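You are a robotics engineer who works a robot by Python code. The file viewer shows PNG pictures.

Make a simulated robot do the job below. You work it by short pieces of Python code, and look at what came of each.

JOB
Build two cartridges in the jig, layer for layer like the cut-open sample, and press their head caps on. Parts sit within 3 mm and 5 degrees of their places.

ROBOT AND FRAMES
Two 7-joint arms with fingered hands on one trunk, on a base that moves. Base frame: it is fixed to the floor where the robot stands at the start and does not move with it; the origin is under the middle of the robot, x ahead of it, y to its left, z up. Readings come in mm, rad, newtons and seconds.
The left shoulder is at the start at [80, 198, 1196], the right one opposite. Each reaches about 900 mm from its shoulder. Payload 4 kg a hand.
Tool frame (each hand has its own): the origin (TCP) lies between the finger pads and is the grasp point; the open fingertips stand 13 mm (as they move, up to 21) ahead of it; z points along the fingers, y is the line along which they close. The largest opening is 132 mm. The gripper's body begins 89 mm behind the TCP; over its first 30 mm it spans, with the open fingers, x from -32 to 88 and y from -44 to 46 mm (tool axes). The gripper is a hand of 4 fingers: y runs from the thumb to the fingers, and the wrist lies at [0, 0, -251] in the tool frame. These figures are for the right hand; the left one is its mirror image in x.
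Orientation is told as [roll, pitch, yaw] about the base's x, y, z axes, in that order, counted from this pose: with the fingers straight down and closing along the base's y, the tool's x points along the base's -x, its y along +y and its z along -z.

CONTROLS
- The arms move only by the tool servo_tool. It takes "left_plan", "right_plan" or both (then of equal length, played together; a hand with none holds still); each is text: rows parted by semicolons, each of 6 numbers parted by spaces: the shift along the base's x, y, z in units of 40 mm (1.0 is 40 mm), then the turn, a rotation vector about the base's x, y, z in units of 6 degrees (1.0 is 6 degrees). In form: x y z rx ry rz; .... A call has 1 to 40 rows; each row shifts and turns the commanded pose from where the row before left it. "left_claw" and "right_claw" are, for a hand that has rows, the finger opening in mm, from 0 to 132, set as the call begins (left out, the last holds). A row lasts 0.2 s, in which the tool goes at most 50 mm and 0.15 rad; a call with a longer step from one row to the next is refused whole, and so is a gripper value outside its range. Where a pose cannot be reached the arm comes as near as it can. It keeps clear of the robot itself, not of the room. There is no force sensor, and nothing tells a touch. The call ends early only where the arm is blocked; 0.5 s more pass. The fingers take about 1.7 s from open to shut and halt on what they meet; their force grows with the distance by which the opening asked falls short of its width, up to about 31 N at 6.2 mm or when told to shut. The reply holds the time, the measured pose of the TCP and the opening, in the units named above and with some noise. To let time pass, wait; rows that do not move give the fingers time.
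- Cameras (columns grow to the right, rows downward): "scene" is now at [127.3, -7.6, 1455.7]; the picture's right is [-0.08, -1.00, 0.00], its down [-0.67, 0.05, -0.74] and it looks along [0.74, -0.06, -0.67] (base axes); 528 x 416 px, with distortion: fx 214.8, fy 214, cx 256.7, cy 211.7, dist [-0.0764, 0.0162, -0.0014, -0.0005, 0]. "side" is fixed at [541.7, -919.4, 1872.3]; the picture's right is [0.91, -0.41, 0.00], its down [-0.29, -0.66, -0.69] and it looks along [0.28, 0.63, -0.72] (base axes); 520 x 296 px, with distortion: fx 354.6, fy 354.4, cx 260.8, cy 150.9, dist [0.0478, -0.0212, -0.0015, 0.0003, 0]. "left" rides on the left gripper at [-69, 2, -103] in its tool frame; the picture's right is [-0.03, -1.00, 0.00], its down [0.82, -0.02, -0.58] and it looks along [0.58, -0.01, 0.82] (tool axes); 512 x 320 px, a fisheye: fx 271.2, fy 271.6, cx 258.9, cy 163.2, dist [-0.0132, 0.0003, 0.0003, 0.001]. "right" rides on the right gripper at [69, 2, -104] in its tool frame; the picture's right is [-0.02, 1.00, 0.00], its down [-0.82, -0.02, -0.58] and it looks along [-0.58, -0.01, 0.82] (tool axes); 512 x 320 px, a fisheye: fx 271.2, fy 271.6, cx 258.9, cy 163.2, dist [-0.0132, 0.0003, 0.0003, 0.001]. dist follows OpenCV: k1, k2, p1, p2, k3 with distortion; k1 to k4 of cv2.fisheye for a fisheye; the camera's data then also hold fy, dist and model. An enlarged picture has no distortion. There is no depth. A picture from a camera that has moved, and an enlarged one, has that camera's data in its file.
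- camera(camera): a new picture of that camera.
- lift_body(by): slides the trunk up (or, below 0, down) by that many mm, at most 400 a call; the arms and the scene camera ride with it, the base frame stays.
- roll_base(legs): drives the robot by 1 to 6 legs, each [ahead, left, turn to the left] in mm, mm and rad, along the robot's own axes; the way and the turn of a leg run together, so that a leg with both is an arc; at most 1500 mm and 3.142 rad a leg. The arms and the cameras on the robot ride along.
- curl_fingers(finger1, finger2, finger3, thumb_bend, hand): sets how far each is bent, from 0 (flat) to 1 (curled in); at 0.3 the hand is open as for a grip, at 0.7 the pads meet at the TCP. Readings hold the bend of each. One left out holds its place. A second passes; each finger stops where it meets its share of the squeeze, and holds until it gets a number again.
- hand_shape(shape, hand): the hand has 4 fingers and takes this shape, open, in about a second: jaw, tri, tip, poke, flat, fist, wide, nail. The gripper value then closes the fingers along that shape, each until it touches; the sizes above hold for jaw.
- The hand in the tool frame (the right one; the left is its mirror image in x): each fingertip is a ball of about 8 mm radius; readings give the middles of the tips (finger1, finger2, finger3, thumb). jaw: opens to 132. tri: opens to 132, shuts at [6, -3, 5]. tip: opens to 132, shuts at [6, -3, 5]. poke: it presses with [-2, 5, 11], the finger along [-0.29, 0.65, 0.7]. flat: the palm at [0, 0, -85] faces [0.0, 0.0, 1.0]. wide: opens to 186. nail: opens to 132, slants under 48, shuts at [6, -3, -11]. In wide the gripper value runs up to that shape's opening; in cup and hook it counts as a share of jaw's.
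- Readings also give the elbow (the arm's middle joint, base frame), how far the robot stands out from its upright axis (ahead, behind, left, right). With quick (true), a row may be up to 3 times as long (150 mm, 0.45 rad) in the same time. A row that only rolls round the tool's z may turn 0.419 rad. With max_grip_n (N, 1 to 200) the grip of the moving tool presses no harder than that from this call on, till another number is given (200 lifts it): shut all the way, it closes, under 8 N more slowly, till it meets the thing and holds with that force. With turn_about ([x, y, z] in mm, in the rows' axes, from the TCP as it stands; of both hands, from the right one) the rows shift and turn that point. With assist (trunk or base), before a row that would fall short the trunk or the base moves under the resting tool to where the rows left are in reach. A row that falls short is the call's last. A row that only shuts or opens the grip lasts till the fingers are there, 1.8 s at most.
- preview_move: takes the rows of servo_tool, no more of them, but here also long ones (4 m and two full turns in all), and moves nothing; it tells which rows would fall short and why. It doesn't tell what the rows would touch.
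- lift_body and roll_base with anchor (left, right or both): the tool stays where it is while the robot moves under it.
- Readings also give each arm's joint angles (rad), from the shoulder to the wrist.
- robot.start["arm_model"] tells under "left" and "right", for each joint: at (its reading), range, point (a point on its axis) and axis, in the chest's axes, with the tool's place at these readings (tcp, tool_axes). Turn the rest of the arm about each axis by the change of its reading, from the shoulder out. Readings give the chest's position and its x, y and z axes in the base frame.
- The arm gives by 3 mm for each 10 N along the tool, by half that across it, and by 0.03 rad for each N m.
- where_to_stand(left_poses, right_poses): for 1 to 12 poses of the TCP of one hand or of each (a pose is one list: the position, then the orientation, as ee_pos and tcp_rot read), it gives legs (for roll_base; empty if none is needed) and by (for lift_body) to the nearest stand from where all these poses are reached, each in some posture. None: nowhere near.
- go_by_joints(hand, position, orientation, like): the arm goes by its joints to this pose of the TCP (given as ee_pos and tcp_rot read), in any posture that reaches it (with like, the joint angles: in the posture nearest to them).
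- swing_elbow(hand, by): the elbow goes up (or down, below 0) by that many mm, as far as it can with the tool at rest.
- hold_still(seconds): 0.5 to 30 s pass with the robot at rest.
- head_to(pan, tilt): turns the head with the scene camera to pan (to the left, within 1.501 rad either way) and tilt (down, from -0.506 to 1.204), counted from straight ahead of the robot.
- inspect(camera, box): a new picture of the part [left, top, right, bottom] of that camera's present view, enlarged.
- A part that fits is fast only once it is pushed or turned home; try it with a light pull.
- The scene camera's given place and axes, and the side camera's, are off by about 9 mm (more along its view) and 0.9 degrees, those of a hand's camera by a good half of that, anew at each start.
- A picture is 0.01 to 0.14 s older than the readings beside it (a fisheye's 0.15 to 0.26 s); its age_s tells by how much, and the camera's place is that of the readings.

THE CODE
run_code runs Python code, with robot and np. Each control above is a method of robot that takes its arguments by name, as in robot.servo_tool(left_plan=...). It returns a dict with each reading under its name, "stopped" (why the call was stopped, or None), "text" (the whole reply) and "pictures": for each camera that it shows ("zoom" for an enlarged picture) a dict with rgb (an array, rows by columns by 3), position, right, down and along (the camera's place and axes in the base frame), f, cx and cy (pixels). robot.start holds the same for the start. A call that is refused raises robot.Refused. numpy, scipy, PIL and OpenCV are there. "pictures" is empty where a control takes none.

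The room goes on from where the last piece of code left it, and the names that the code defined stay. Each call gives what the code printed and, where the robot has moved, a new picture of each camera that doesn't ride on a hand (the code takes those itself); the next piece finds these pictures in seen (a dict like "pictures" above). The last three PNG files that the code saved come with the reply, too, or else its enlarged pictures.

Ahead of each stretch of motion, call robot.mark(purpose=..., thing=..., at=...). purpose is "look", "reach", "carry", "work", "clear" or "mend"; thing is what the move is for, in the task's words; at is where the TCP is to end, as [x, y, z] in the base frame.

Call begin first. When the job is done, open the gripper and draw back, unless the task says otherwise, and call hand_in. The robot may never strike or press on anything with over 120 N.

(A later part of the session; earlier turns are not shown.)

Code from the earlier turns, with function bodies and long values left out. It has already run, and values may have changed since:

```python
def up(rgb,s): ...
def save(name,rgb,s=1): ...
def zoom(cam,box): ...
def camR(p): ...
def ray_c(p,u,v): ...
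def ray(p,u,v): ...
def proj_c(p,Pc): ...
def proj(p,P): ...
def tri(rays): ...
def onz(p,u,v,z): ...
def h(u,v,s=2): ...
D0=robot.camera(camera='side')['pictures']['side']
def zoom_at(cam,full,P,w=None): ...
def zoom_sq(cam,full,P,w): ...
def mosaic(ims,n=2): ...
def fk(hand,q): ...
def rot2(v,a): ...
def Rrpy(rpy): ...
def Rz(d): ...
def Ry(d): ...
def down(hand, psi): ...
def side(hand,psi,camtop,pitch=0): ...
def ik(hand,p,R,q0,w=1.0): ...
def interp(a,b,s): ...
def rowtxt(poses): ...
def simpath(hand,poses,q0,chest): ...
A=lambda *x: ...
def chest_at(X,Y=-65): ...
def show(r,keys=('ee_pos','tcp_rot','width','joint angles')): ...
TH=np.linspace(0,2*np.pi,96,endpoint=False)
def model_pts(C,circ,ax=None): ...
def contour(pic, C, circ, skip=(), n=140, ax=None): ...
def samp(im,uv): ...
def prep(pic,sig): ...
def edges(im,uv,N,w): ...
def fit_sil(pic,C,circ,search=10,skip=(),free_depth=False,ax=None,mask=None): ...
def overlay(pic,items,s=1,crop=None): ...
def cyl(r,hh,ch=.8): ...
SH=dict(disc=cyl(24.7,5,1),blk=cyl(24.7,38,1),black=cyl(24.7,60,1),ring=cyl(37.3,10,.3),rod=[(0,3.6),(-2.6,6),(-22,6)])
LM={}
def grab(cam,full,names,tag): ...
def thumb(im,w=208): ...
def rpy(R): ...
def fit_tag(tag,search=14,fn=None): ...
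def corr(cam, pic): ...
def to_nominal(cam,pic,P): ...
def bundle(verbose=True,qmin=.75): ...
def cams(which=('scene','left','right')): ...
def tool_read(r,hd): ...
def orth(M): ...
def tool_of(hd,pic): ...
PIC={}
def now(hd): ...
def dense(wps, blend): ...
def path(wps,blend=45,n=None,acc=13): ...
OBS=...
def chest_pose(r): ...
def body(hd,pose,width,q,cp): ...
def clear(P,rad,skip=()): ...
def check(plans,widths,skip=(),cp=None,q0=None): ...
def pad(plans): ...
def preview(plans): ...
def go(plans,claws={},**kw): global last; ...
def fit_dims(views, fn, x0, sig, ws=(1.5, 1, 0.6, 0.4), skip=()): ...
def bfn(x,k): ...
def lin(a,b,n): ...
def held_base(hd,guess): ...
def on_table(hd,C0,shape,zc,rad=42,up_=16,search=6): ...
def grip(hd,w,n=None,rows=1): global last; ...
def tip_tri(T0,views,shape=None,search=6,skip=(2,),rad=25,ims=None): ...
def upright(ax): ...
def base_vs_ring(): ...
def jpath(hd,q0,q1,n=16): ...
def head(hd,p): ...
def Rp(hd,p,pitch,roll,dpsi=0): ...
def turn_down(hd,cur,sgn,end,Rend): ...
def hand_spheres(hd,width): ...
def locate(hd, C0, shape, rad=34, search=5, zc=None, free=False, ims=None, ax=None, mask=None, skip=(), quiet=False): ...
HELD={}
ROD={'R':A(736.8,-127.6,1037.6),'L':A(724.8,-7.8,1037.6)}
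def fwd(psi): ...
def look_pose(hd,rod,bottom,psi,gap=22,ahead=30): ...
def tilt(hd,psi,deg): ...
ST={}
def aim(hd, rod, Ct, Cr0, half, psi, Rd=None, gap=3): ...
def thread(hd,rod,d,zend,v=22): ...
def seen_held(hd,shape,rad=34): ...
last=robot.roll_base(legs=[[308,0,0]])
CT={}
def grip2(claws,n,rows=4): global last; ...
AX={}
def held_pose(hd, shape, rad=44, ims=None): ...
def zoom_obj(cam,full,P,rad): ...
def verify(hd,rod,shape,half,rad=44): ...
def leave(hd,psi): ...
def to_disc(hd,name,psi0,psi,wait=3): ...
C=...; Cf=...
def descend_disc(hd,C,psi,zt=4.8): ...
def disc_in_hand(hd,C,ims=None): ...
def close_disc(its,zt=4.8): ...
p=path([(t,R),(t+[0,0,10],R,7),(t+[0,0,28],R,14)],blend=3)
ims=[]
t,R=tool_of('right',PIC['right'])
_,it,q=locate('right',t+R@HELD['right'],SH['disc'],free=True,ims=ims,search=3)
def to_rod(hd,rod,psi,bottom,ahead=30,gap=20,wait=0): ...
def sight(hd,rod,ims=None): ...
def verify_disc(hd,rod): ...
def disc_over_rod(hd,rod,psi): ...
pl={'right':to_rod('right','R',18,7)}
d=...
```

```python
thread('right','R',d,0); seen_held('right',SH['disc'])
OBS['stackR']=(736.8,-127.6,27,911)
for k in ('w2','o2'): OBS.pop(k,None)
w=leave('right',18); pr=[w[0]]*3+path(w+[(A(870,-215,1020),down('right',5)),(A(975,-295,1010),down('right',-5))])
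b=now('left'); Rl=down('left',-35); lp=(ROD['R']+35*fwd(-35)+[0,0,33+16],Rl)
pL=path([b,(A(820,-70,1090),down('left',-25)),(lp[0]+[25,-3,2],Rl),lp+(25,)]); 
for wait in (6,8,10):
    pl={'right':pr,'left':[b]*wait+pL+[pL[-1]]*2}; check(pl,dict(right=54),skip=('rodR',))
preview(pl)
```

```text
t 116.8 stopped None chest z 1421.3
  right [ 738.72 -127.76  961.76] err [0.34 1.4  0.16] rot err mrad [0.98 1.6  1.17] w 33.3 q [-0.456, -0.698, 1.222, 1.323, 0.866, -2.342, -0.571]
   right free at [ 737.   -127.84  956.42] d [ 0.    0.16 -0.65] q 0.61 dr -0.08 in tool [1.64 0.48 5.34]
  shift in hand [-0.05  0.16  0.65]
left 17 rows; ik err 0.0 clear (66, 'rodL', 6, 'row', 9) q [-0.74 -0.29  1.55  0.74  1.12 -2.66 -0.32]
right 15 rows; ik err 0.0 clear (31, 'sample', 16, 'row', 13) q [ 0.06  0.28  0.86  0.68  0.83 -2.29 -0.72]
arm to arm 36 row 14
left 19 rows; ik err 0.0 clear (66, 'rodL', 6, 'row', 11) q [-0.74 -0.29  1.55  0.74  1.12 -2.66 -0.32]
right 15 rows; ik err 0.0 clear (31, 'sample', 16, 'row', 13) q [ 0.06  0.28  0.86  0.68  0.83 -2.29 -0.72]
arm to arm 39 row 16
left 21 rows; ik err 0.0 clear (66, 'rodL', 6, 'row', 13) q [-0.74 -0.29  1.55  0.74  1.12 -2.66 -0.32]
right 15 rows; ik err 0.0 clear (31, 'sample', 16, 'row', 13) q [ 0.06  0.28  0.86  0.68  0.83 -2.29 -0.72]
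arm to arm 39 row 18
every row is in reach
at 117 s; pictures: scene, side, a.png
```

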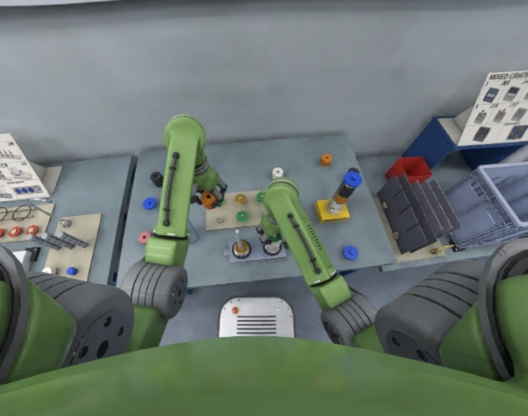

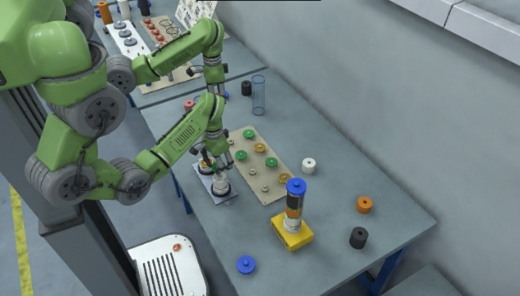

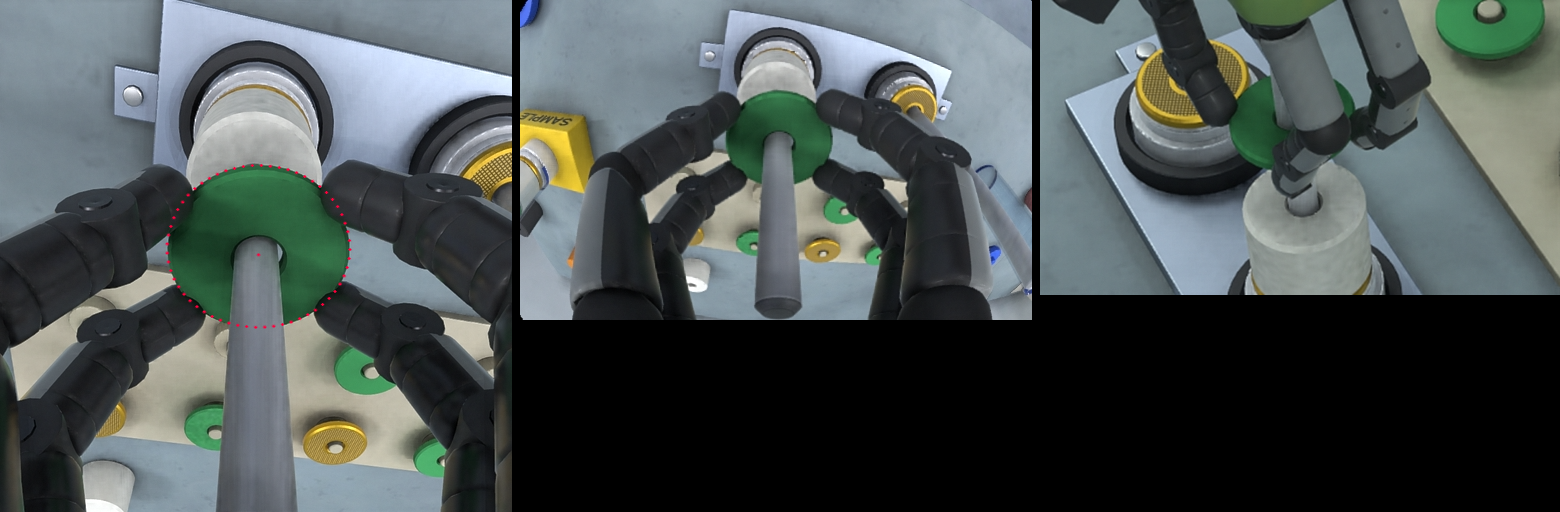

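```python
pr=[w[0]]*3+path(w+[(A(880,-210,1025),down('right',5)),(A(985,-280,1030),down('right',-5),42,30),(A(990,-320,1030),down('right',-5))])
pl={'right':pr,'left':[b]*9+pL+[pL[-1]]*2}; qs=check(pl,dict(right=54),skip=('rodR',))
check({'right':[pr[-1]],'left':lin(lp,(A(736.8,-127.6,955),Rl),5)},dict(right=54),skip=('rodR',),q0=qs)
if preview(pl):
    robot.mark(purpose='carry',thing='orange block onto the right rod',at=(ROD['R']+[0,0,-76]).tolist())
    go(pl,dict(right=54)); ims=[]
    Cd,an,q=held_pose('left',SH['blk'],ims=ims); Ct,Cr0,ok=sight('left','R',ims); print(ok,last['right_elbow'],last['left_elbow'])
    ims.append(PIC['left']['rgb']); save('a.png',mosaic(ims,2))
```

```text
left 20 rows; ik err 0.0 clear (66, 'rodL', 6, 'row', 12) q [-0.74 -0.29  1.55  0.74  1.12 -2.66 -0.32]
right 16 rows; ik err 0.0 clear (37, 'stackR', 18, 'row', 0) q [ 0.1   0.38  0.82  0.63  0.85 -2.31 -0.75]
arm to arm 48 row 18
left 5 rows; ik err 0.0 clear (29, 'stackR', 0, 'row', 5) q [-0.75 -0.41  1.17  1.04  0.82 -2.27 -0.61]
right 0 rows; ik err 0.0 clear (38, 'sample', 15, 'row', 0) q [ 0.1   0.38  0.82  0.63  0.85 -2.31 -0.75]
arm to arm 40 row 3
every row is in reach
t 123.1 stopped None chest z 1420.8
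  right [ 990.6  -320.1  1030.23] err [ 0.6  -0.1   0.23] rot err mrad [ 5.22 -5.46 -0.38] w 52.8 q [0.105, 0.351, 0.871, 0.607, 0.845, -2.3, -0.75]
  left [ 766.64 -146.66 1086.06] err [ 1.17  1.02 -0.54] rot err mrad [ 1.2  -1.82  0.77] w 33.2 q [-0.74, -0.305, 1.552, 0.757, 1.121, -2.67, -0.314]
   left held [ 1.06  0.49 14.23] shift [ 0.54 -0.28  0.28] axis (deg) [-0.26 -0.09] was [-0.13 -0.35] q 0.82 e 0.08
   left level at [ 737.1  -127.31 1037.6 ] d [0.3  0.29 0.  ] q 0.77 dr -0.13 in tool [-35.33   1.16  48.43]
   left level at [ 737.52 -128.64  837.61] d [ 0.95 -1.35  0.  ] q 0.81 dr -0.37 in tool [-34.38   2.42 248.42]
  tip-ring [ -0.42   1.33 199.99]
True [683.5, -287.4, 1242.1] [548.7, 50.3, 1242.6]
at 123 s; pictures: scene, side, a.png
```

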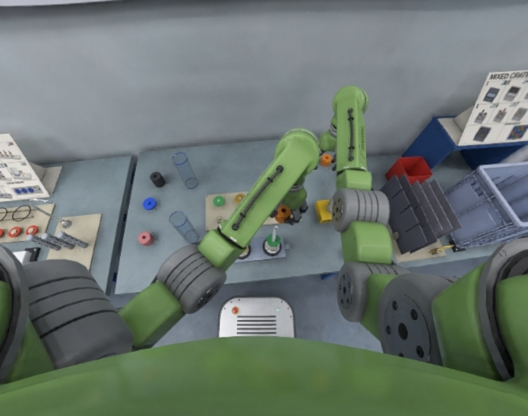

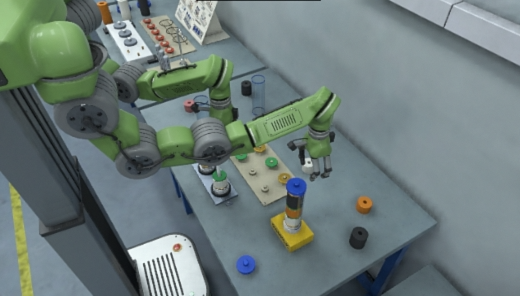

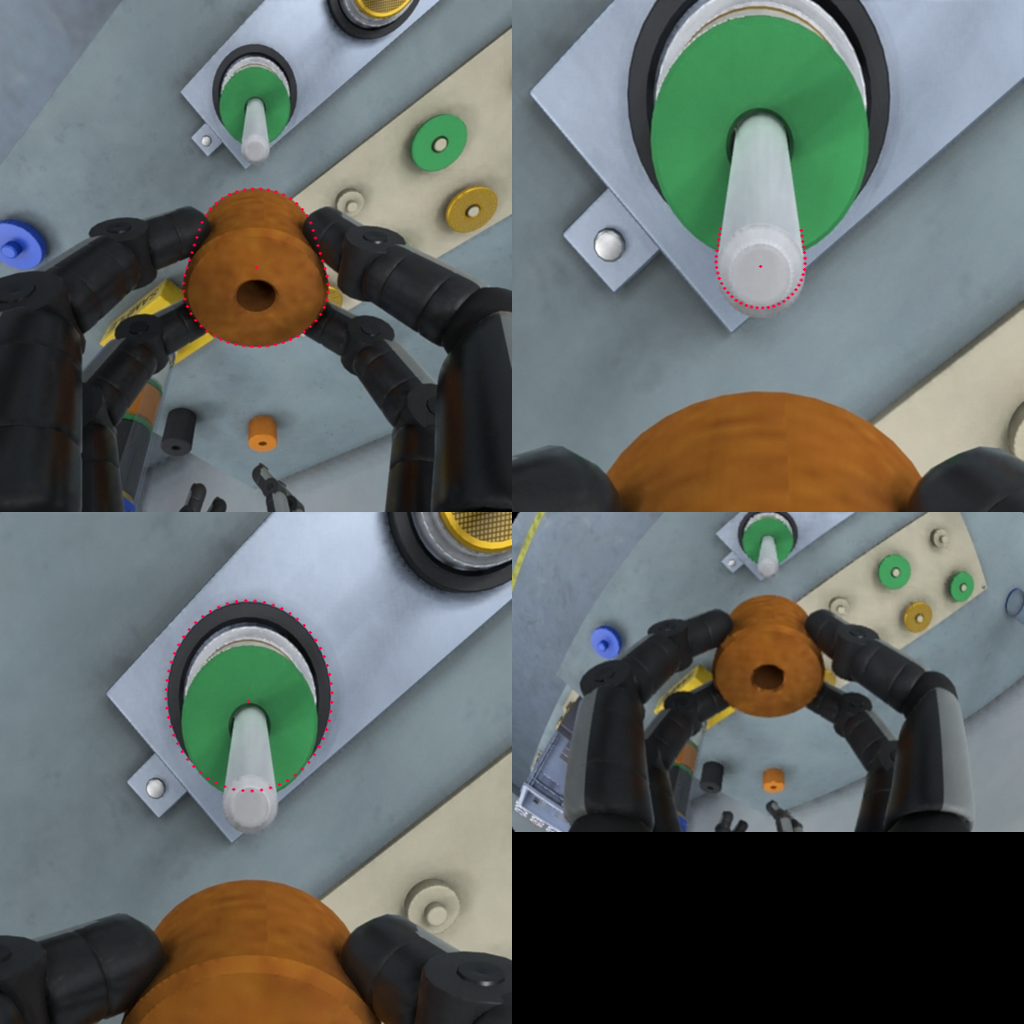

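```python
def tip_face(hd,Ct,ims=None):
    c=corr(hd,zoom_obj(hd,PIC[hd],Ct,12)); im=prep(c,1.3)[...,0]; ppm=c['f']/np.linalg.norm(Ct-c['position'])
    best=(-1,); E=np.stack([np.cos(TH),np.sin(TH),0*TH],1)
    def ring(C,r,dz=0): return samp(im,proj(c,C+r*E+[0,0,dz])[None])[0]
    for dx in np.arange(-2,2.01,.15):
        for dy in np.arange(-2,2.01,.15):
            C=Ct+[dx,dy,0]
            s1=max(np.sqrt(np.abs(ring(C,r+.25)-ring(C,r-.25))).mean() for r in (3.7,4.0))
            s2=np.sqrt(np.abs(ring(C,6.3,-2.6)-ring(C,5.7,-2.6))).mean()
            if s1+.6*s2>best[0]: best=(s1+.6*s2,C)
    if ims is not None: ims.append(overlay(c,[(best[1],[(0,3.9)]),(best[1],SH['rod'][:2])]))
    print('   face shift',best[1]-Ct); return best[1]
ims=[]; Ct2=tip_face('left',Ct,ims); save('a.png',ims[0])
```

```text
face shift [ 1.15 -0.65  0.  ]
at 123 s; pictures: a.png
```

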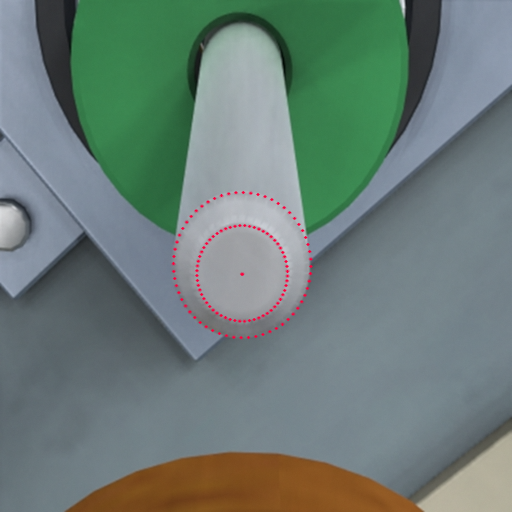

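```python
def sight(hd,rod,ims=None):
    Ct,it,q=locate(hd,ROD[rod],SH['rod'],rad=18,search=7,skip=(2,)); Ct=tip_face(hd,Ct,ims)
    Cr0,_,q2=locate(hd,LM['ring'+rod][0],SH['ring'],rad=62,search=7,ims=ims); print('  tip-ring',Ct-Cr0)
    return Ct,Cr0,q>.5 and q2>.5 and np.linalg.norm((Ct-Cr0)[:2])<3.
t,R=tool_of('left',PIC['left']); HELD['left']=R.T@(Cd-t); AX['left']=R.T@an
aim('left','R',Ct2,Cr0,19,-35,Rd=upright(an)@R); d=verify('left','R',SH['blk'],19)
```

```text
t 125.0 stopped None chest z 1420.8
  left [ 736.48 -124.58 1072.35] err [-1.23  2.37 -1.48] rot err mrad [1.6  4.22 1.3 ] w 33.2 q [-0.747, -0.503, 1.618, 0.878, 1.115, -2.656, -0.316]
   left held [ 1.06  0.44 14.21] shift [-0.   -0.05 -0.02] axis (deg) [0.45 0.15] was [ 0.24 -0.09] q 0.82 e 0.08
   left level at [ 736.25 -126.95  837.61] d [-0.33  0.34  0.  ] q 0.71 dr -0.46 in tool [  2.67   1.39 234.74]
tip - underside [ 0.13 -0.7  -1.54]
at 125 s; pictures: scene, side, a.png
```

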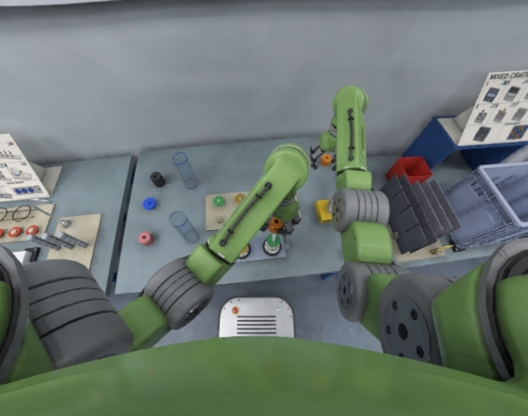

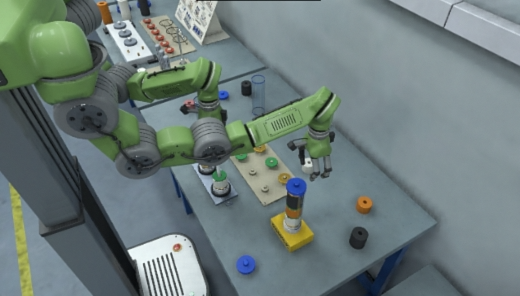

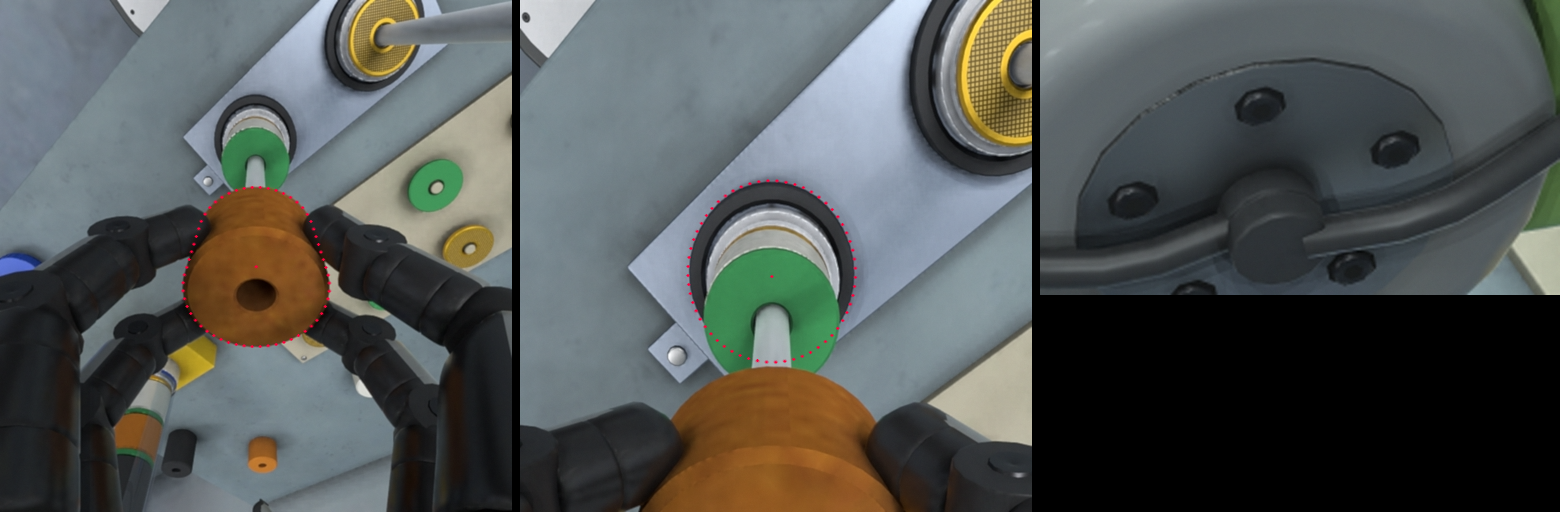

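```python
thread('left','R',d,0,v=18); ims=[]; Cd,an,q=held_pose('left',SH['blk'],ims=ims); ims.append(PIC['left']['rgb']); save('a.png',mosaic(ims))
OBS['stackR']=(736.8,-127.6,25,949)
def leave(hd,psi,z=1008):
    a=tool_of(hd,PIC[hd]); z=max(a[0][2]+25,z)
    return [a,(A(*a[0][:2],z),a[1],28,14),(A(*a[0][:2],z+8)+50*fwd(psi),a[1],40,25)]
pl={'left':to_disc('left','n2',-35,-20)}
check(pl,dict(left=52),skip=('rodR','stackR')); check({'left':pl['left'][5:]},dict(left=52)); preview(pl)
```

```text
t 127.8 stopped None chest z 1420.8
  left [ 736.74 -126.89  962.82] err [ 0.14 -1.61  1.22] rot err mrad [-1.76 -1.76 -0.54] w 33.0 q [-0.75, -0.41, 1.175, 1.061, 0.85, -2.309, -0.578]
   left held [ 0.87  0.44 13.99] shift [-0.19 -0.05 -0.25] axis (deg) [0.49 0.37] was [0.14 0.01] q 0.76 e 0.08
left 16 rows; ik err 0.0 clear (49, 'rodL', 26, 'row', 12) q [-0.33 -0.11  0.86  0.91  0.69 -2.04 -0.9 ]
arm to arm 40 row 6
left 11 rows; ik err 0.0 clear (13, 'rodR', 7, 'row', 2) q [-0.33 -0.11  0.86  0.91  0.69 -2.04 -0.9 ]
arm to arm 40 row 1
every row is in reach
at 128 s; pictures: scene, side, a.png
```

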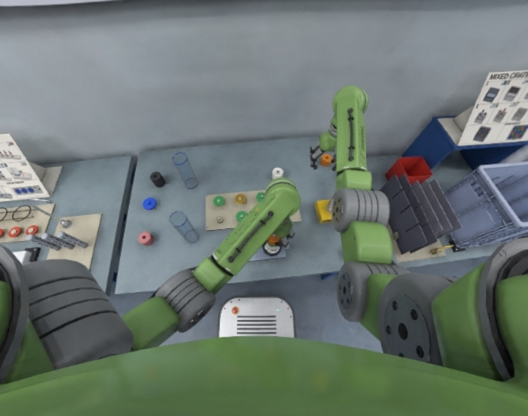

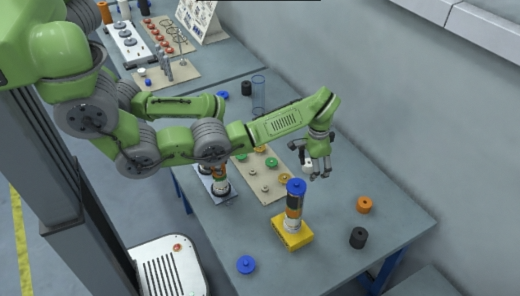

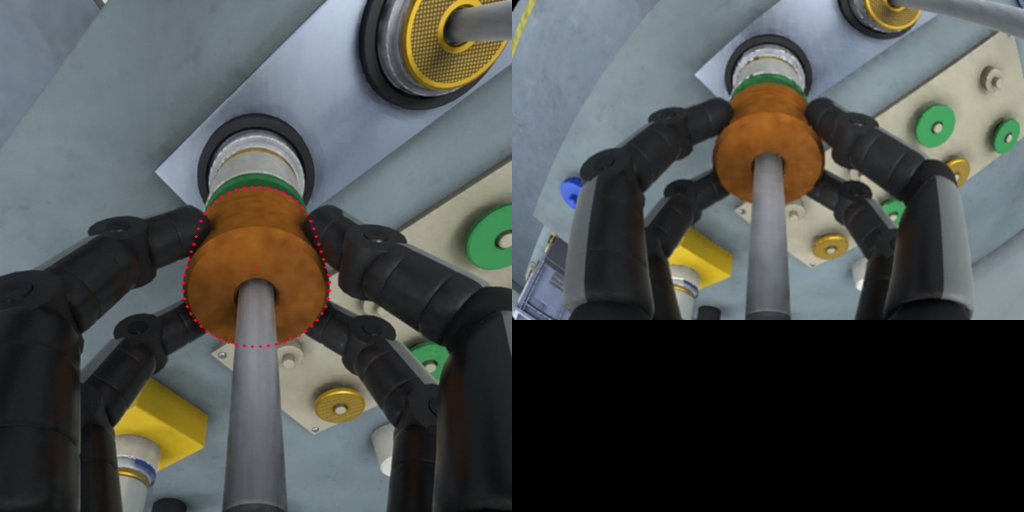

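```python
def leave(hd,psi,z=1010):
    a=tool_of(hd,PIC[hd]); z=max(a[0][2]+25,z)
    return [a,(A(*a[0][:2],z),a[1],28,14),(A(*a[0][:2],z+10)+68*fwd(psi),a[1],40,22)]
def pick_disc(hd,name,psi):
    ims=[]; C,_,q=locate(hd,LM[name][0],SH['disc'],ims=ims,search=7); Cf,_,_=locate(hd,C,SH['disc'],free=True,search=1); C=(C+Cf)/2
    if q<.7: print('NOT OK'); save('a.png',mosaic(ims)); return False
    go({hd:descend_disc(hd,C,psi)}); it=disc_in_hand(hd,C,ims); print(it)
    ok=np.linalg.norm(it[:2])<3.5 and abs(it[2]-4.8)<3
    if ok: close_disc({hd:it},zt=4.6); ims.append(zoom_obj(hd,PIC[hd],C,34)['rgb']); print(last[hd+'_fingertips'])
    save('a.png',mosaic(ims,3)); return ok
pl={'left':to_disc('left','n2',-35,-20)}; check({'left':pl['left'][5:]},dict(left=52)); check(pl,dict(left=52),skip=('rodR','stackR'))
if preview(pl):
    robot.mark(purpose='reach',thing='green disc',at=(LM['n2'][0]+[0,0,4]).tolist())
    go(pl,dict(left=52))
    if not last['stopped']: pick_disc('left','n2',-20)
```

```text
left 12 rows; ik err 0.0 clear (18, 'rodR', 6, 'row', 1) q [-0.33 -0.11  0.86  0.91  0.69 -2.04 -0.9 ]
arm to arm 40 row 1
left 17 rows; ik err 0.0 clear (49, 'rodL', 26, 'row', 12) q [-0.33 -0.11  0.85  0.92  0.69 -2.05 -0.9 ]
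arm to arm 40 row 6
every row is in reach
t 132.2 stopped None chest z 1419.5
  left [864.73  -6.3  895.09] err [-0.55  0.42 -1.32] rot err mrad [-3.6  -0.19  1.54] w 52.2 q [-0.326, -0.124, 0.859, 0.935, 0.691, -2.049, -0.899]
   left level at [864.96  -8.32 844.42] d [-0.32 -1.59  0.  ] q 1.00 dr -0.03 in tool [ 0.83  1.65 50.68]
   left free at [865.03  -8.35 844.3 ] d [ 0.06 -0.03 -0.12] q 1.00 dr -0.02 in tool [ 0.9   1.66 50.8 ]
t 133.8 stopped None chest z 1419.5
  left [865.39  -9.   848.38] err [ 0.39 -0.67 -0.78] rot err mrad [ 3.26 -0.74 -3.1 ] w 52.2 q [-0.337, -0.054, 0.724, 0.881, 0.595, -1.88, -0.983]
   left level at [864.47  -8.01 844.36] d [-0.53  0.32  0.  ] q 0.99 dr -0.01 in tool [-1.2  -0.6   4.02]
   left free at [864.66  -8.07 844.05] d [-0.34  0.26 -0.31] q 0.99 dr -0.00 in tool [-1.   -0.61  4.33]
[-1.07 -0.6   4.22]
t 134.8 stopped None chest z 1419.4
  left [866.62  -9.1  851.13] err [ 2.24 -0.47  2.75] rot err mrad [-0.91 -1.99  1.37] w 34.6 q [-0.337, -0.059, 0.728, 0.885, 0.597, -1.883, -0.981]
   left free at [866.88  -9.48 846.51] d [ 0.24 -0.39 -0.12] q 0.81 dr -0.04 in tool [0.36 0.28 4.62]
[[-17.8, 24.3, 5.2], [18.3, 25.0, 4.7], [18.0, -25.2, 5.4], [-18.7, -23.9, 5.1]]
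at 135 s; pictures: scene, side, a.png
```

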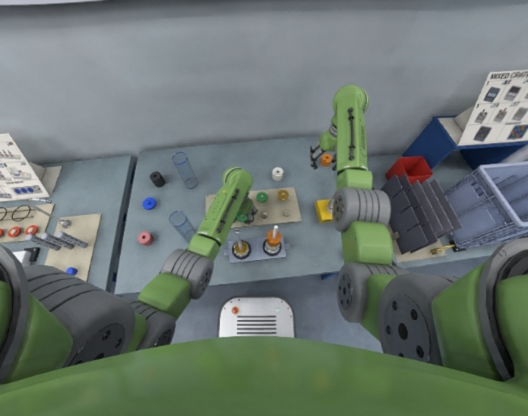

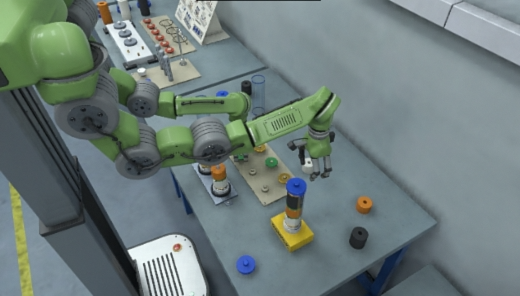

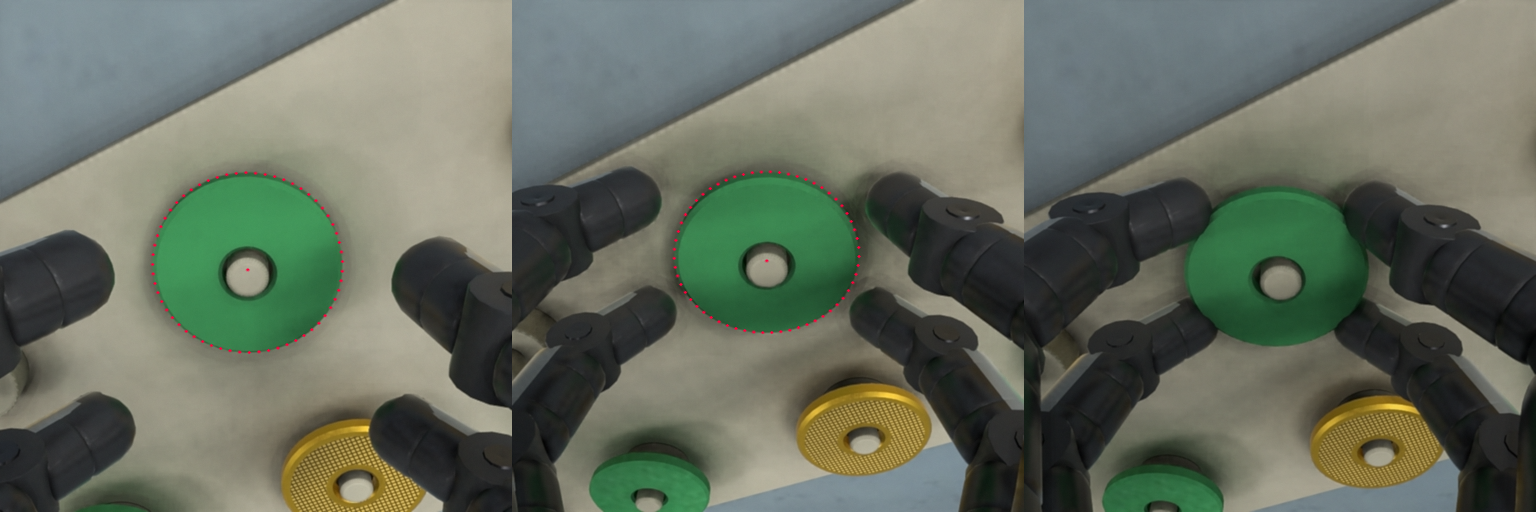

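```python
def to_rod(hd,rod,psi,bottom,ahead=30,gap=20,wait=0):
    a=tool_of(hd,PIC[hd]); lp=look_pose(hd,rod,bottom,psi,gap,ahead); w=[a]
    if a[0][2]<870: w.append((a[0]+[0,0,14],a[1],8,3))
    if a[0][2]<1000: w.append((A(*(a[0][:2]+.1*(lp[0][:2]-a[0][:2])),1010+bottom),interp(a,lp,.5)[1]))
    w+=[(lp[0]+40*fwd(psi)+[0,0,3],lp[1],42,35),lp+(25,)]
    p=path(w,blend=55); return [a]*wait+p+[p[-1]]*2
def aim(hd,rod,Ct,Cr0,half,psi,Rd=None,gap=4):
    t,R=tool_of(hd,PIC[hd]); ST['tmr']=Ct-Cr0; Rd=R if Rd is None else Rd
    tg=Ct+[0,0,half+gap]-Rd@HELD[hd]
    p=path([(t,R),(tg+[0,0,9],Rd,14),(tg,Rd,6)],blend=10); go({hd:p+[p[-1]]*2})
pl={'left':to_rod('left','R',-35,7)}; check(pl,{})
if preview(pl):
    robot.mark(purpose='carry',thing='green disc onto the right rod',at=(ROD['R']+[0,0,-76]).tolist())
    go(pl); d=disc_over_rod('left','R',-35)
```

```text
left 15 rows; ik err 0.0 clear (21, 'rodR', 6, 'row', 13) q [-0.74 -0.33  1.52  0.78  1.05 -2.59 -0.38]
arm to arm 46 row 11
every row is in reach
t 138.0 stopped None chest z 1421.8
  left [ 760.78 -144.72 1063.91] err [-0.6   0.09 -0.69] rot err mrad [-0.27  3.57  0.62] w 34.8 q [-0.744, -0.342, 1.501, 0.813, 1.065, -2.597, -0.374]
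   left free at [ 760.95 -145.16 1059.18] d [ 0.05 -0.   -0.11] q 0.81 dr -0.01 in tool [0.41 0.25 4.73]
  shift [ 0.05 -0.03  0.11]
   left level at [ 738.15 -128.29 1037.6 ] d [ 1.35 -0.69  0.  ] q 0.80 dr -0.07 in tool [-27.88  -0.55  26.38]
   face shift [ 0.85 -0.65  0.  ]
   left level at [ 738.22 -129.04  837.61] d [ 1.65 -1.75  0.  ] q 0.62 dr -0.29 in tool [-26.84  -0.43 226.37]
  tip-ring [  0.78   0.1  199.99]
t 139.3 stopped None chest z 1421.8
  left [ 737.19 -127.54 1049.45] err [-1.64  0.97  0.62] rot err mrad [-0.33  1.28 -1.53] w 34.8 q [-0.75, -0.489, 1.525, 0.923, 1.044, -2.571, -0.386]
   left free at [ 737.34 -128.01 1044.72] d [-0.01 -0.03  0.01] q 0.84 dr 0.00 in tool [0.42 0.29 4.72]
   left level at [ 736.71 -128.48  837.61] d [ 0.14 -1.19  0.  ] q 0.70 dr -0.33 in tool [  0.92   0.35 211.84]
tip - part [ 0.15 -0.37 -7.12]
at 139 s; pictures: scene, side, a.png
```

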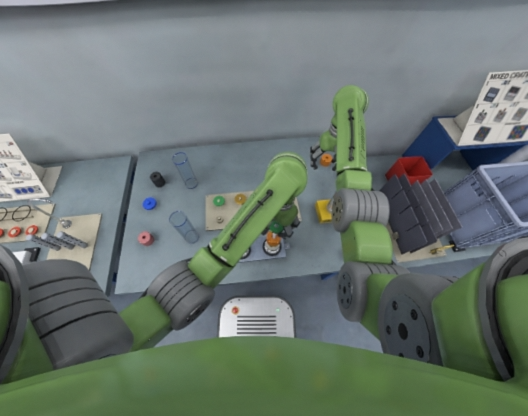

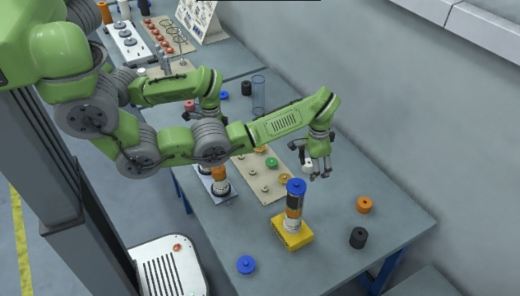

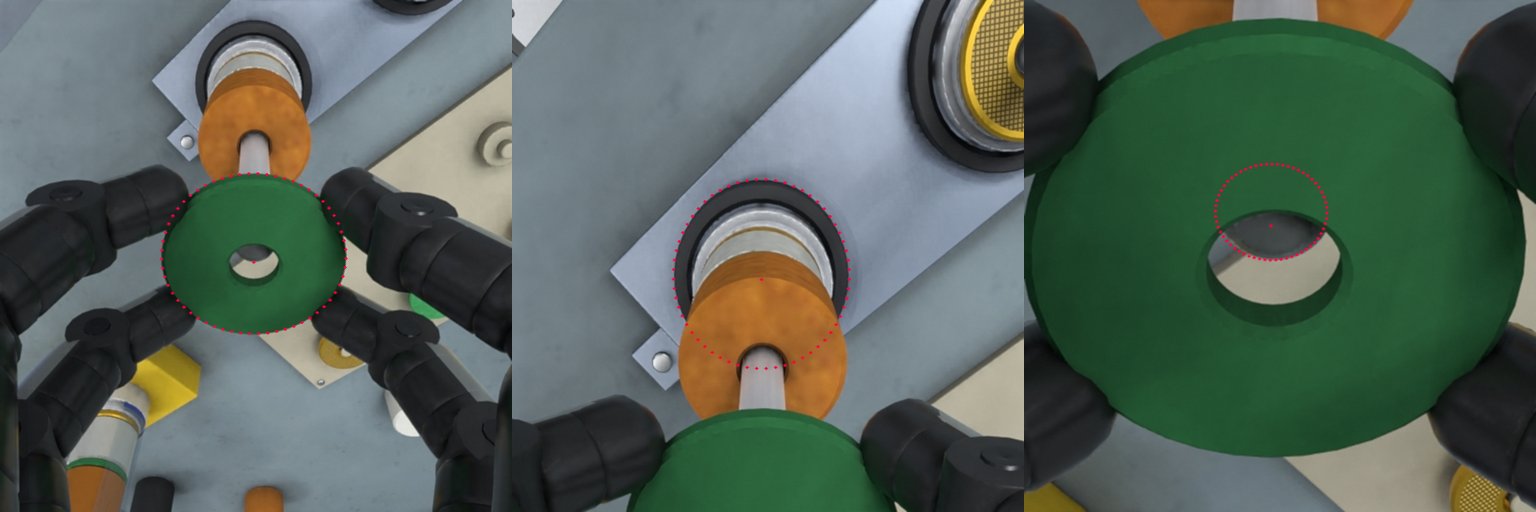

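```python
thread('left','R',d,962.5); seen_held('left',SH['disc'])
OBS['stackR']=(736.8,-127.6,25,954); cp=chest_pose(last); dX=185
w=leave('left',-35); pL=[w[0]]*3+path(w+[(A(895,-150,1000),down('left',-30))])
pl={'left':pL}; check({'left':pL[5:]},dict(left=54)); qs=check(pl,dict(left=54),skip=('rodR','stackR')); preview(pl)
tr=tool_read(last,'right')
for f in (.33,.66,1):
    o=A(dX*f,0,0); check({'left':[(pL[-1][0]+o,pL[-1][1])],'right':[(tr[0]+o,tr[1])]},dict(left=54,right=54),cp=(cp[0]+o,cp[1]),q0=qs)
check({'left':lin((pL[-1][0]+o,pL[-1][1]),(LM['w1'][0]+[0,0,14],pL[-1][1]),4),'right':lin((tr[0]+o,tr[1]),(LM['o1'][0]+[0,0,14],down('right',-10)),4)},dict(left=54,right=54),cp=(cp[0]+o,cp[1]),q0=qs,skip=('w1','o1'))
```

```text
t 141.5 stopped None chest z 1420.6
  left [ 738.43 -127.64  962.81] err [1.09 0.26 0.31] rot err mrad [ 1.23 -5.49 -0.61] w 34.8 q [-0.756, -0.428, 1.215, 1.026, 0.826, -2.279, -0.597]
   left free at [ 738.51 -128.    958.15] d [-0.11  0.08  0.07] q 0.72 dr 0.02 in tool [0.27 0.25 4.66]
  shift in hand [-0.14 -0.   -0.07]
left 7 rows; ik err 0.0 clear (18, 'rodR', 6, 'row', 1) q [-0.57  0.27  0.89  0.62  0.79 -2.22 -0.73]
arm to arm 38 row 3
left 12 rows; ik err 0.0 clear (59, 'rodL', 3, 'row', 0) q [-0.57  0.27  0.88  0.62  0.79 -2.22 -0.73]
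arm to arm 38 row 8
every row is in reach
left 0 rows; ik err 0.0 clear (123, 'rodL', 36, 'row', 0) q [-0.57  0.27  0.88  0.62  0.79 -2.22 -0.73]
right 0 rows; ik err 0.0 clear (74, 'sample', 26, 'row', 0) q [ 0.11  0.37  0.84  0.61  0.85 -2.3  -0.75]
arm to arm 55 row 0
left 0 rows; ik err 0.0 clear (124, 'w1', 12, 'row', 0) q [-0.57  0.27  0.88  0.62  0.79 -2.22 -0.73]
right 0 rows; ik err 0.0 clear (105, 'sample', 31, 'row', 0) q [ 0.11  0.37  0.84  0.61  0.85 -2.3  -0.75]
arm to arm 55 row 0
left 0 rows; ik err 0.0 clear (122, 'w1', 18, 'row', 0) q [-0.57  0.27  0.88  0.62  0.79 -2.22 -0.73]
right 0 rows; ik err 0.0 clear (89, 'wall', 'row', 0) q [ 0.11  0.37  0.84  0.61  0.85 -2.3  -0.75]
arm to arm 55 row 0
left 4 rows; ik err 0.0 clear (124, 'rodL', 36, 'row', 3) q [-0.59  0.52  0.37  0.5   0.5  -1.66 -0.99]
right 4 rows; ik err 0.0 clear (34, 'sample', 31, 'row', 4) q [ 0.26  0.62  0.25  0.49  0.49 -1.63 -1.17]
arm to arm 55 row 0
at 142 s; pictures: scene, side, a.png
```

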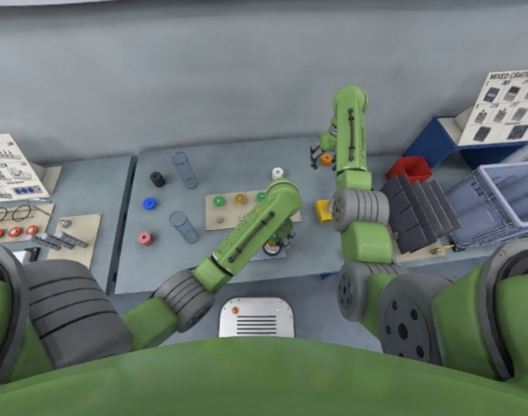

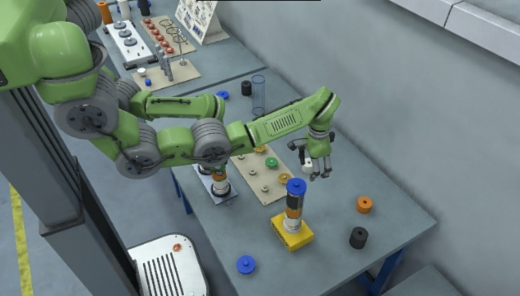

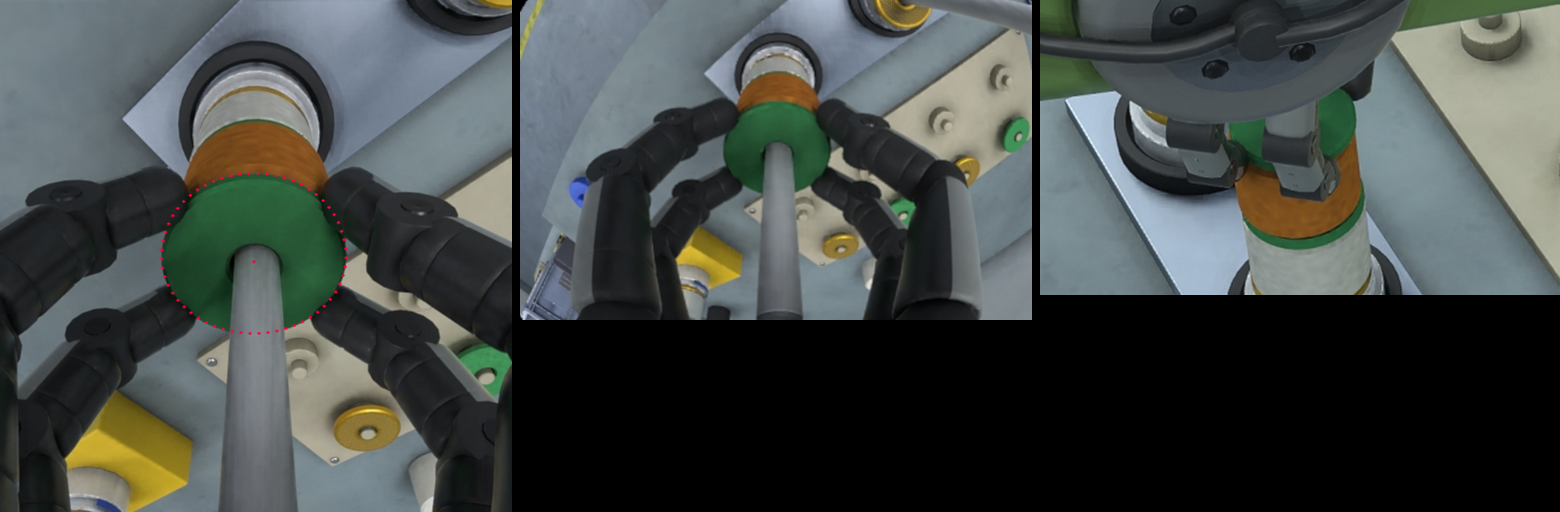

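```python
robot.mark(purpose='clear',thing='green disc',at=pL[-1][0].tolist())
go(pl,dict(left=54))
if not last['stopped']:
    robot.mark(purpose='reach',thing='white block and orange block',at=(LM['o1'][0]+[0,0,14]).tolist())
    last=robot.roll_base(legs=[[182,0,0]]); show(last)
    TG={'left':'w1','right':'o1'}; RG={'left':down('left',-30),'right':down('right',-10)}
    pl={hd:path([now(hd),(LM[TG[hd]][0]+[0,0,68],RG[hd],25)]) for hd in TG}; pl={hd:p+[p[-1]]*4 for hd,p in pl.items()}
    check(pl,dict(left=54,right=54)); preview(pl)
```

```text
t 145.1 stopped None chest z 1420.6
  left [ 894.7  -152.51  998.25] err [-0.3  -2.51 -1.75] rot err mrad [ 2.35  6.15 -3.12] w 53.8 q [-0.578, 0.258, 0.916, 0.593, 0.785, -2.211, -0.733]
t 147.6 stopped None base [560.5, -61.0, -0.004] chest [567.5, -66.8, 1421.3]
left [1077.9, -151.9, 996.6] [0.002, -0.005, 2.616] 53.8 [-0.578, 0.251, 0.918, 0.597, 0.784, -2.211, -0.731]
right [1175.4, -319.3, 1030.0] [0.005, -0.003, -0.086] 52.8 [0.105, 0.347, 0.869, 0.623, 0.853, -2.314, -0.742]
left 9 rows; ik err 0.0 clear (34, 'w1', 6, 'row', 5) q [-0.59  0.39  0.6   0.55  0.6  -1.88 -0.9 ]
right 12 rows; ik err 0.0 clear (34, 'o1', 18, 'row', 8) q [ 0.26  0.49  0.47  0.59  0.6  -1.88 -1.06]
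arm to arm 53 row 0
every row is in reach
at 148 s; pictures: scene, side
```

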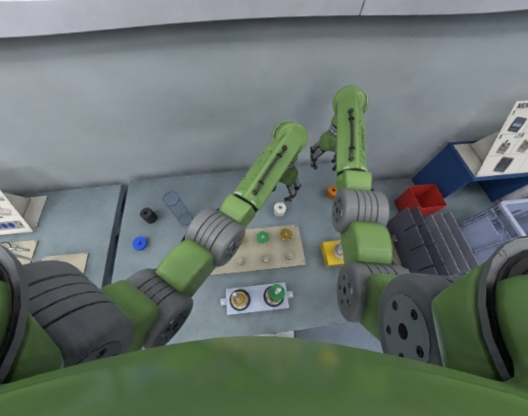

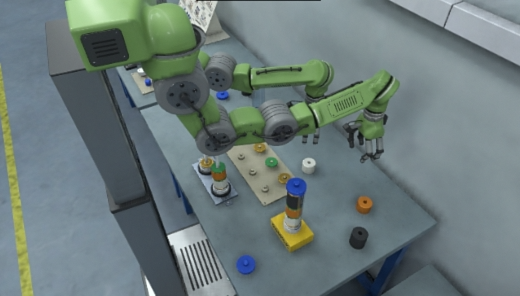

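```python
def hover_fit(shape,rad):
    ims=[]; ok=True
    for hd in TG:
        C,_,q=locate(hd,LM[TG[hd]][0],shape,rad=rad,search=9,ims=ims); Cf,_,_=locate(hd,C,shape,rad=rad,search=2,free=True); CT[hd]=(C+Cf)/2; ok&=q>.75
    return ims,ok
def down_on(up_):
    pl={}
    for hd in TG:
        a=tool_of(hd,PIC[hd]); g=CT[hd]+[0,0,up_]-5*RG[hd][:,2]
        p=path([a,(g+[0,0,25],RG[hd],20),(g,RG[hd],10)],blend=10); pl[hd]=p+[p[-1]]
    return pl
go(pl); ims,ok=hover_fit(SH['blk'],42)
pl=down_on(9); check(pl,dict(left=54,right=54),skip=('w1','o1'))
if ok and preview(pl):
    go(pl); print(last['right_elbow'])
    for hd in TG: locate(hd,CT[hd],SH['blk'],rad=42,search=4,free=True,ims=ims)
ims.append(zoom_sq('side',D0,A(900,-380,1120),50)['rgb'])
save('a.png',mosaic(ims,3))
```

```text
t 150.0 stopped None chest z 1421.1
  left [1080.48 -166.33  911.38] err [-1.54 -0.26  1.45] rot err mrad [-1.57 -0.42 -0.15] w 53.8 q [-0.595, 0.375, 0.621, 0.56, 0.606, -1.887, -0.894]
  right [1164.95 -404.35  909.03] err [-0.14  0.95 -0.89] rot err mrad [ 3.31  1.86 -0.45] w 52.8 q [0.262, 0.482, 0.48, 0.59, 0.604, -1.881, -1.058]
   left level at [1083.09 -167.31  841.93] d [ 1.08 -1.23  0.  ] q 1.00 dr -0.19 in tool [ 2.67 -0.55 69.45]
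   left free at [1083.34 -167.43  841.24] d [ 0.25 -0.13 -0.69] q 1.00 dr -0.10 in tool [ 2.94 -0.56 70.14]
   right level at [1164.37 -405.69  841.92] d [-0.73 -0.39  0.  ] q 1.00 dr -0.17 in tool [ 0.18 -1.61 67.1 ]
   right free at [1164.97 -405.83  840.34] d [ 0.6  -0.14 -1.58] q 1.00 dr -0.21 in tool [-0.44 -1.65 68.69]
left 6 rows; ik err 0.0 clear (128, 'rodL', 36, 'row', 0) q [-0.59  0.53  0.38  0.47  0.5  -1.65 -1.  ]
right 6 rows; ik err 0.0 clear (33, 'sample', 31, 'row', 5) q [ 0.26  0.63  0.25  0.49  0.49 -1.63 -1.17]
arm to arm 103 row 0
every row is in reach
t 151.7 stopped None chest z 1421.1
  left [1082.8  -167.89  855.62] err [-0.42 -0.52  0.04] rot err mrad [-2.    0.74 -1.97] w 53.8 q [-0.593, 0.517, 0.389, 0.475, 0.497, -1.649, -1.004]
  right [1165.11 -406.14  856.27] err [ 0.44 -0.38  1.15] rot err mrad [-2.07 -3.6  -0.84] w 52.8 q [0.262, 0.597, 0.281, 0.506, 0.494, -1.649, -1.164]
[878.3, -329.3, 1202.6]
   left free at [1082.17 -167.66  842.64] d [-1.05 -0.29  1.06] q 0.91 dr 0.24 in tool [-0.67  0.09 12.98]
   right free at [1164.6  -405.76  841.03] d [-0.07  0.   -0.1 ] q 1.00 dr -0.01 in tool [ 0.63  0.31 15.24]
at 152 s; pictures: scene, side, a.png
```

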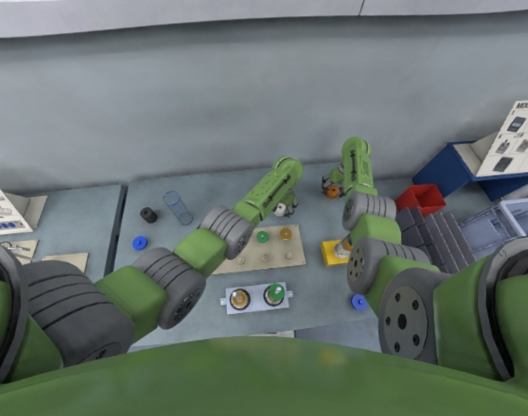

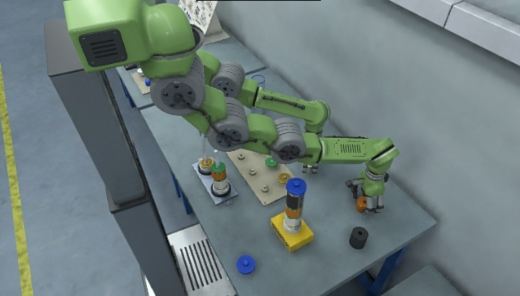

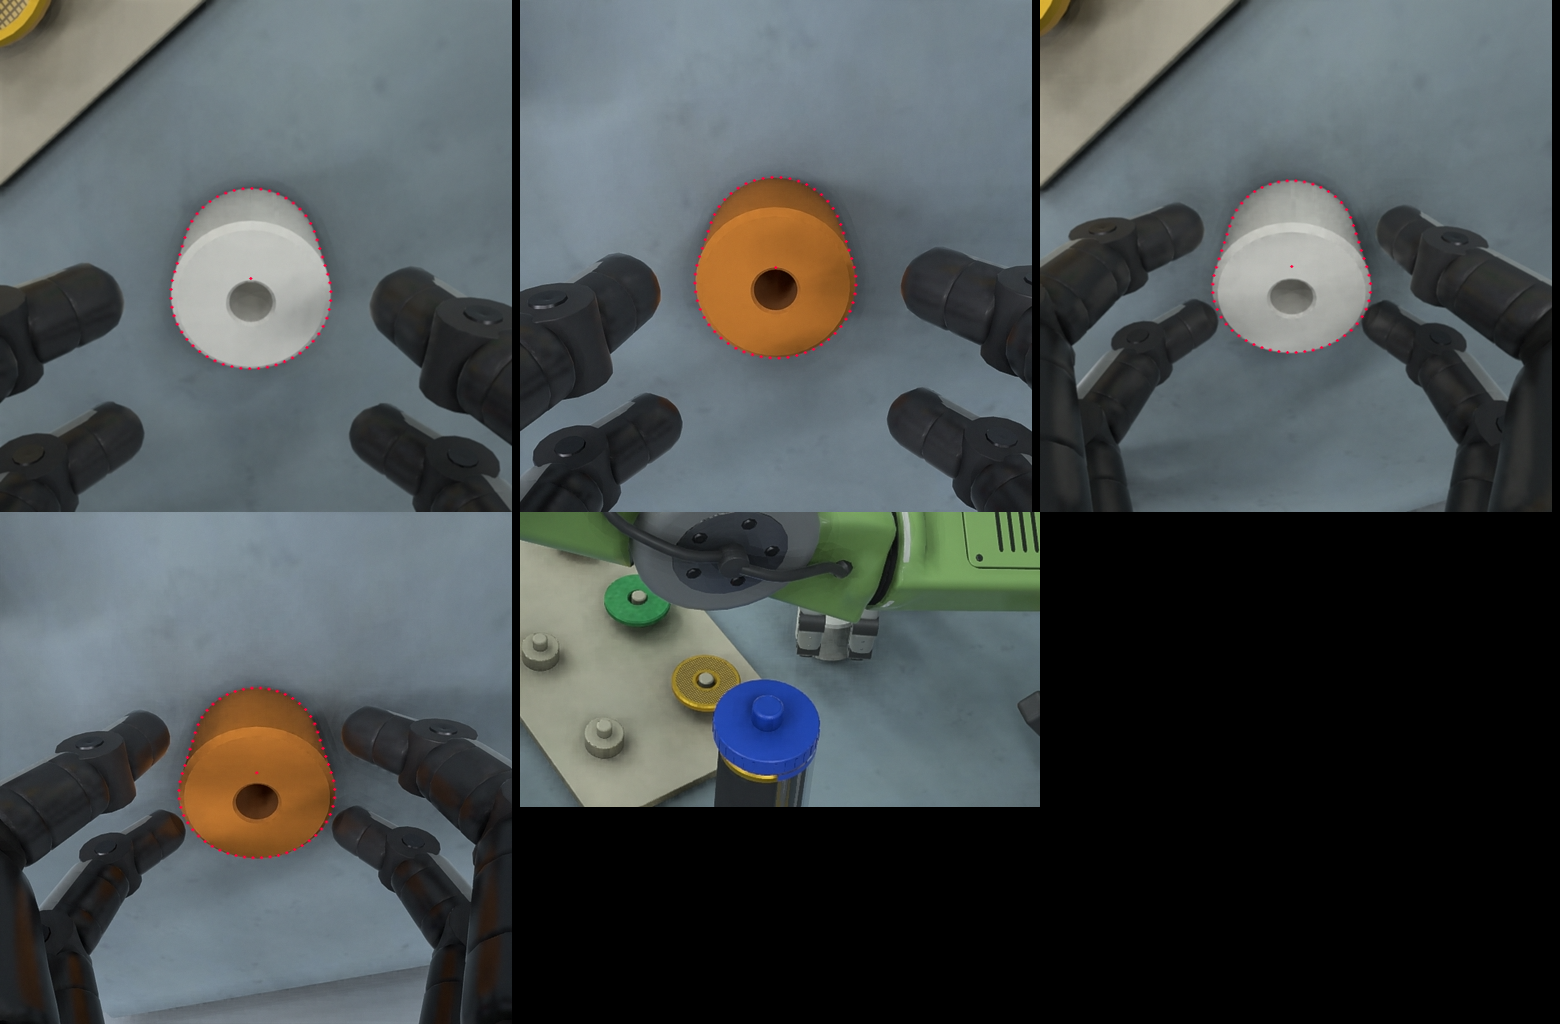

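```python
grip2(dict(left=0,right=0),10)
for hd in TG:
    _,HELD[hd],_=locate(hd,CT[hd],SH['blk'],rad=42,search=3,free=True); AX[hd]=tool_of(hd,PIC[hd])[1].T@A(0,0,1)
for k in ('w1','o1'): OBS.pop(k,None)
dB=A(182,0,0); a=now('right'); b=now('left')
lpL=ROD['L']+35*fwd(-22)+[0,0,33+16]
pl={'right':path([a,(a[0]+[-3,0,50],a[1],25),(A(1110,-330,1050),down('right',0)),(A(830,-235,1085)+dB,down('right',15))],blend=60),'left':path([b,(b[0]+[-2,0,50],b[1],25),(A(1030,-90,1040),b[1]),(lpL+dB,down('left',-22))],blend=60)}
qs=check(pl,{}); preview(pl); save('a.png',mosaic([PIC['left']['rgb'],PIC['right']['rgb']]))
```

```text
left w 33.7 [[-17.6, 25.8, 4.8], [18.5, 24.8, 5.2], [17.9, -22.3, 5.2], [-18.6, -23.4, 4.8]] None
right w 33.0 [[18.3, 23.0, 4.8], [-17.7, 24.6, 5.2], [-17.7, -25.1, 4.4], [19.3, -21.8, 4.6]] None
   left free at [1082.78 -167.51  842.25] d [-0.43 -0.14  0.67] q 0.82 dr 0.14 in tool [-0.54  1.67 12.7 ]
   right free at [1164.96 -405.61  841.1 ] d [ 0.3   0.14 -0.03] q 0.84 dr -0.03 in tool [ 0.39  0.59 14.86]
left 11 rows; ik err 0.8 clear (117, 'rodL', 36, 'row', 4) q [-0.47 -0.72  1.66  1.13  1.3  -2.86 -0.19]
right 12 rows; ik err 0.0 clear (33, 'sample', 31, 'row', 0) q [-0.08 -0.54  1.66  0.9   1.17 -2.73 -0.58]
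arm to arm 106 row 2
every row is in reach
at 154 s; pictures: scene, side, a.png
```

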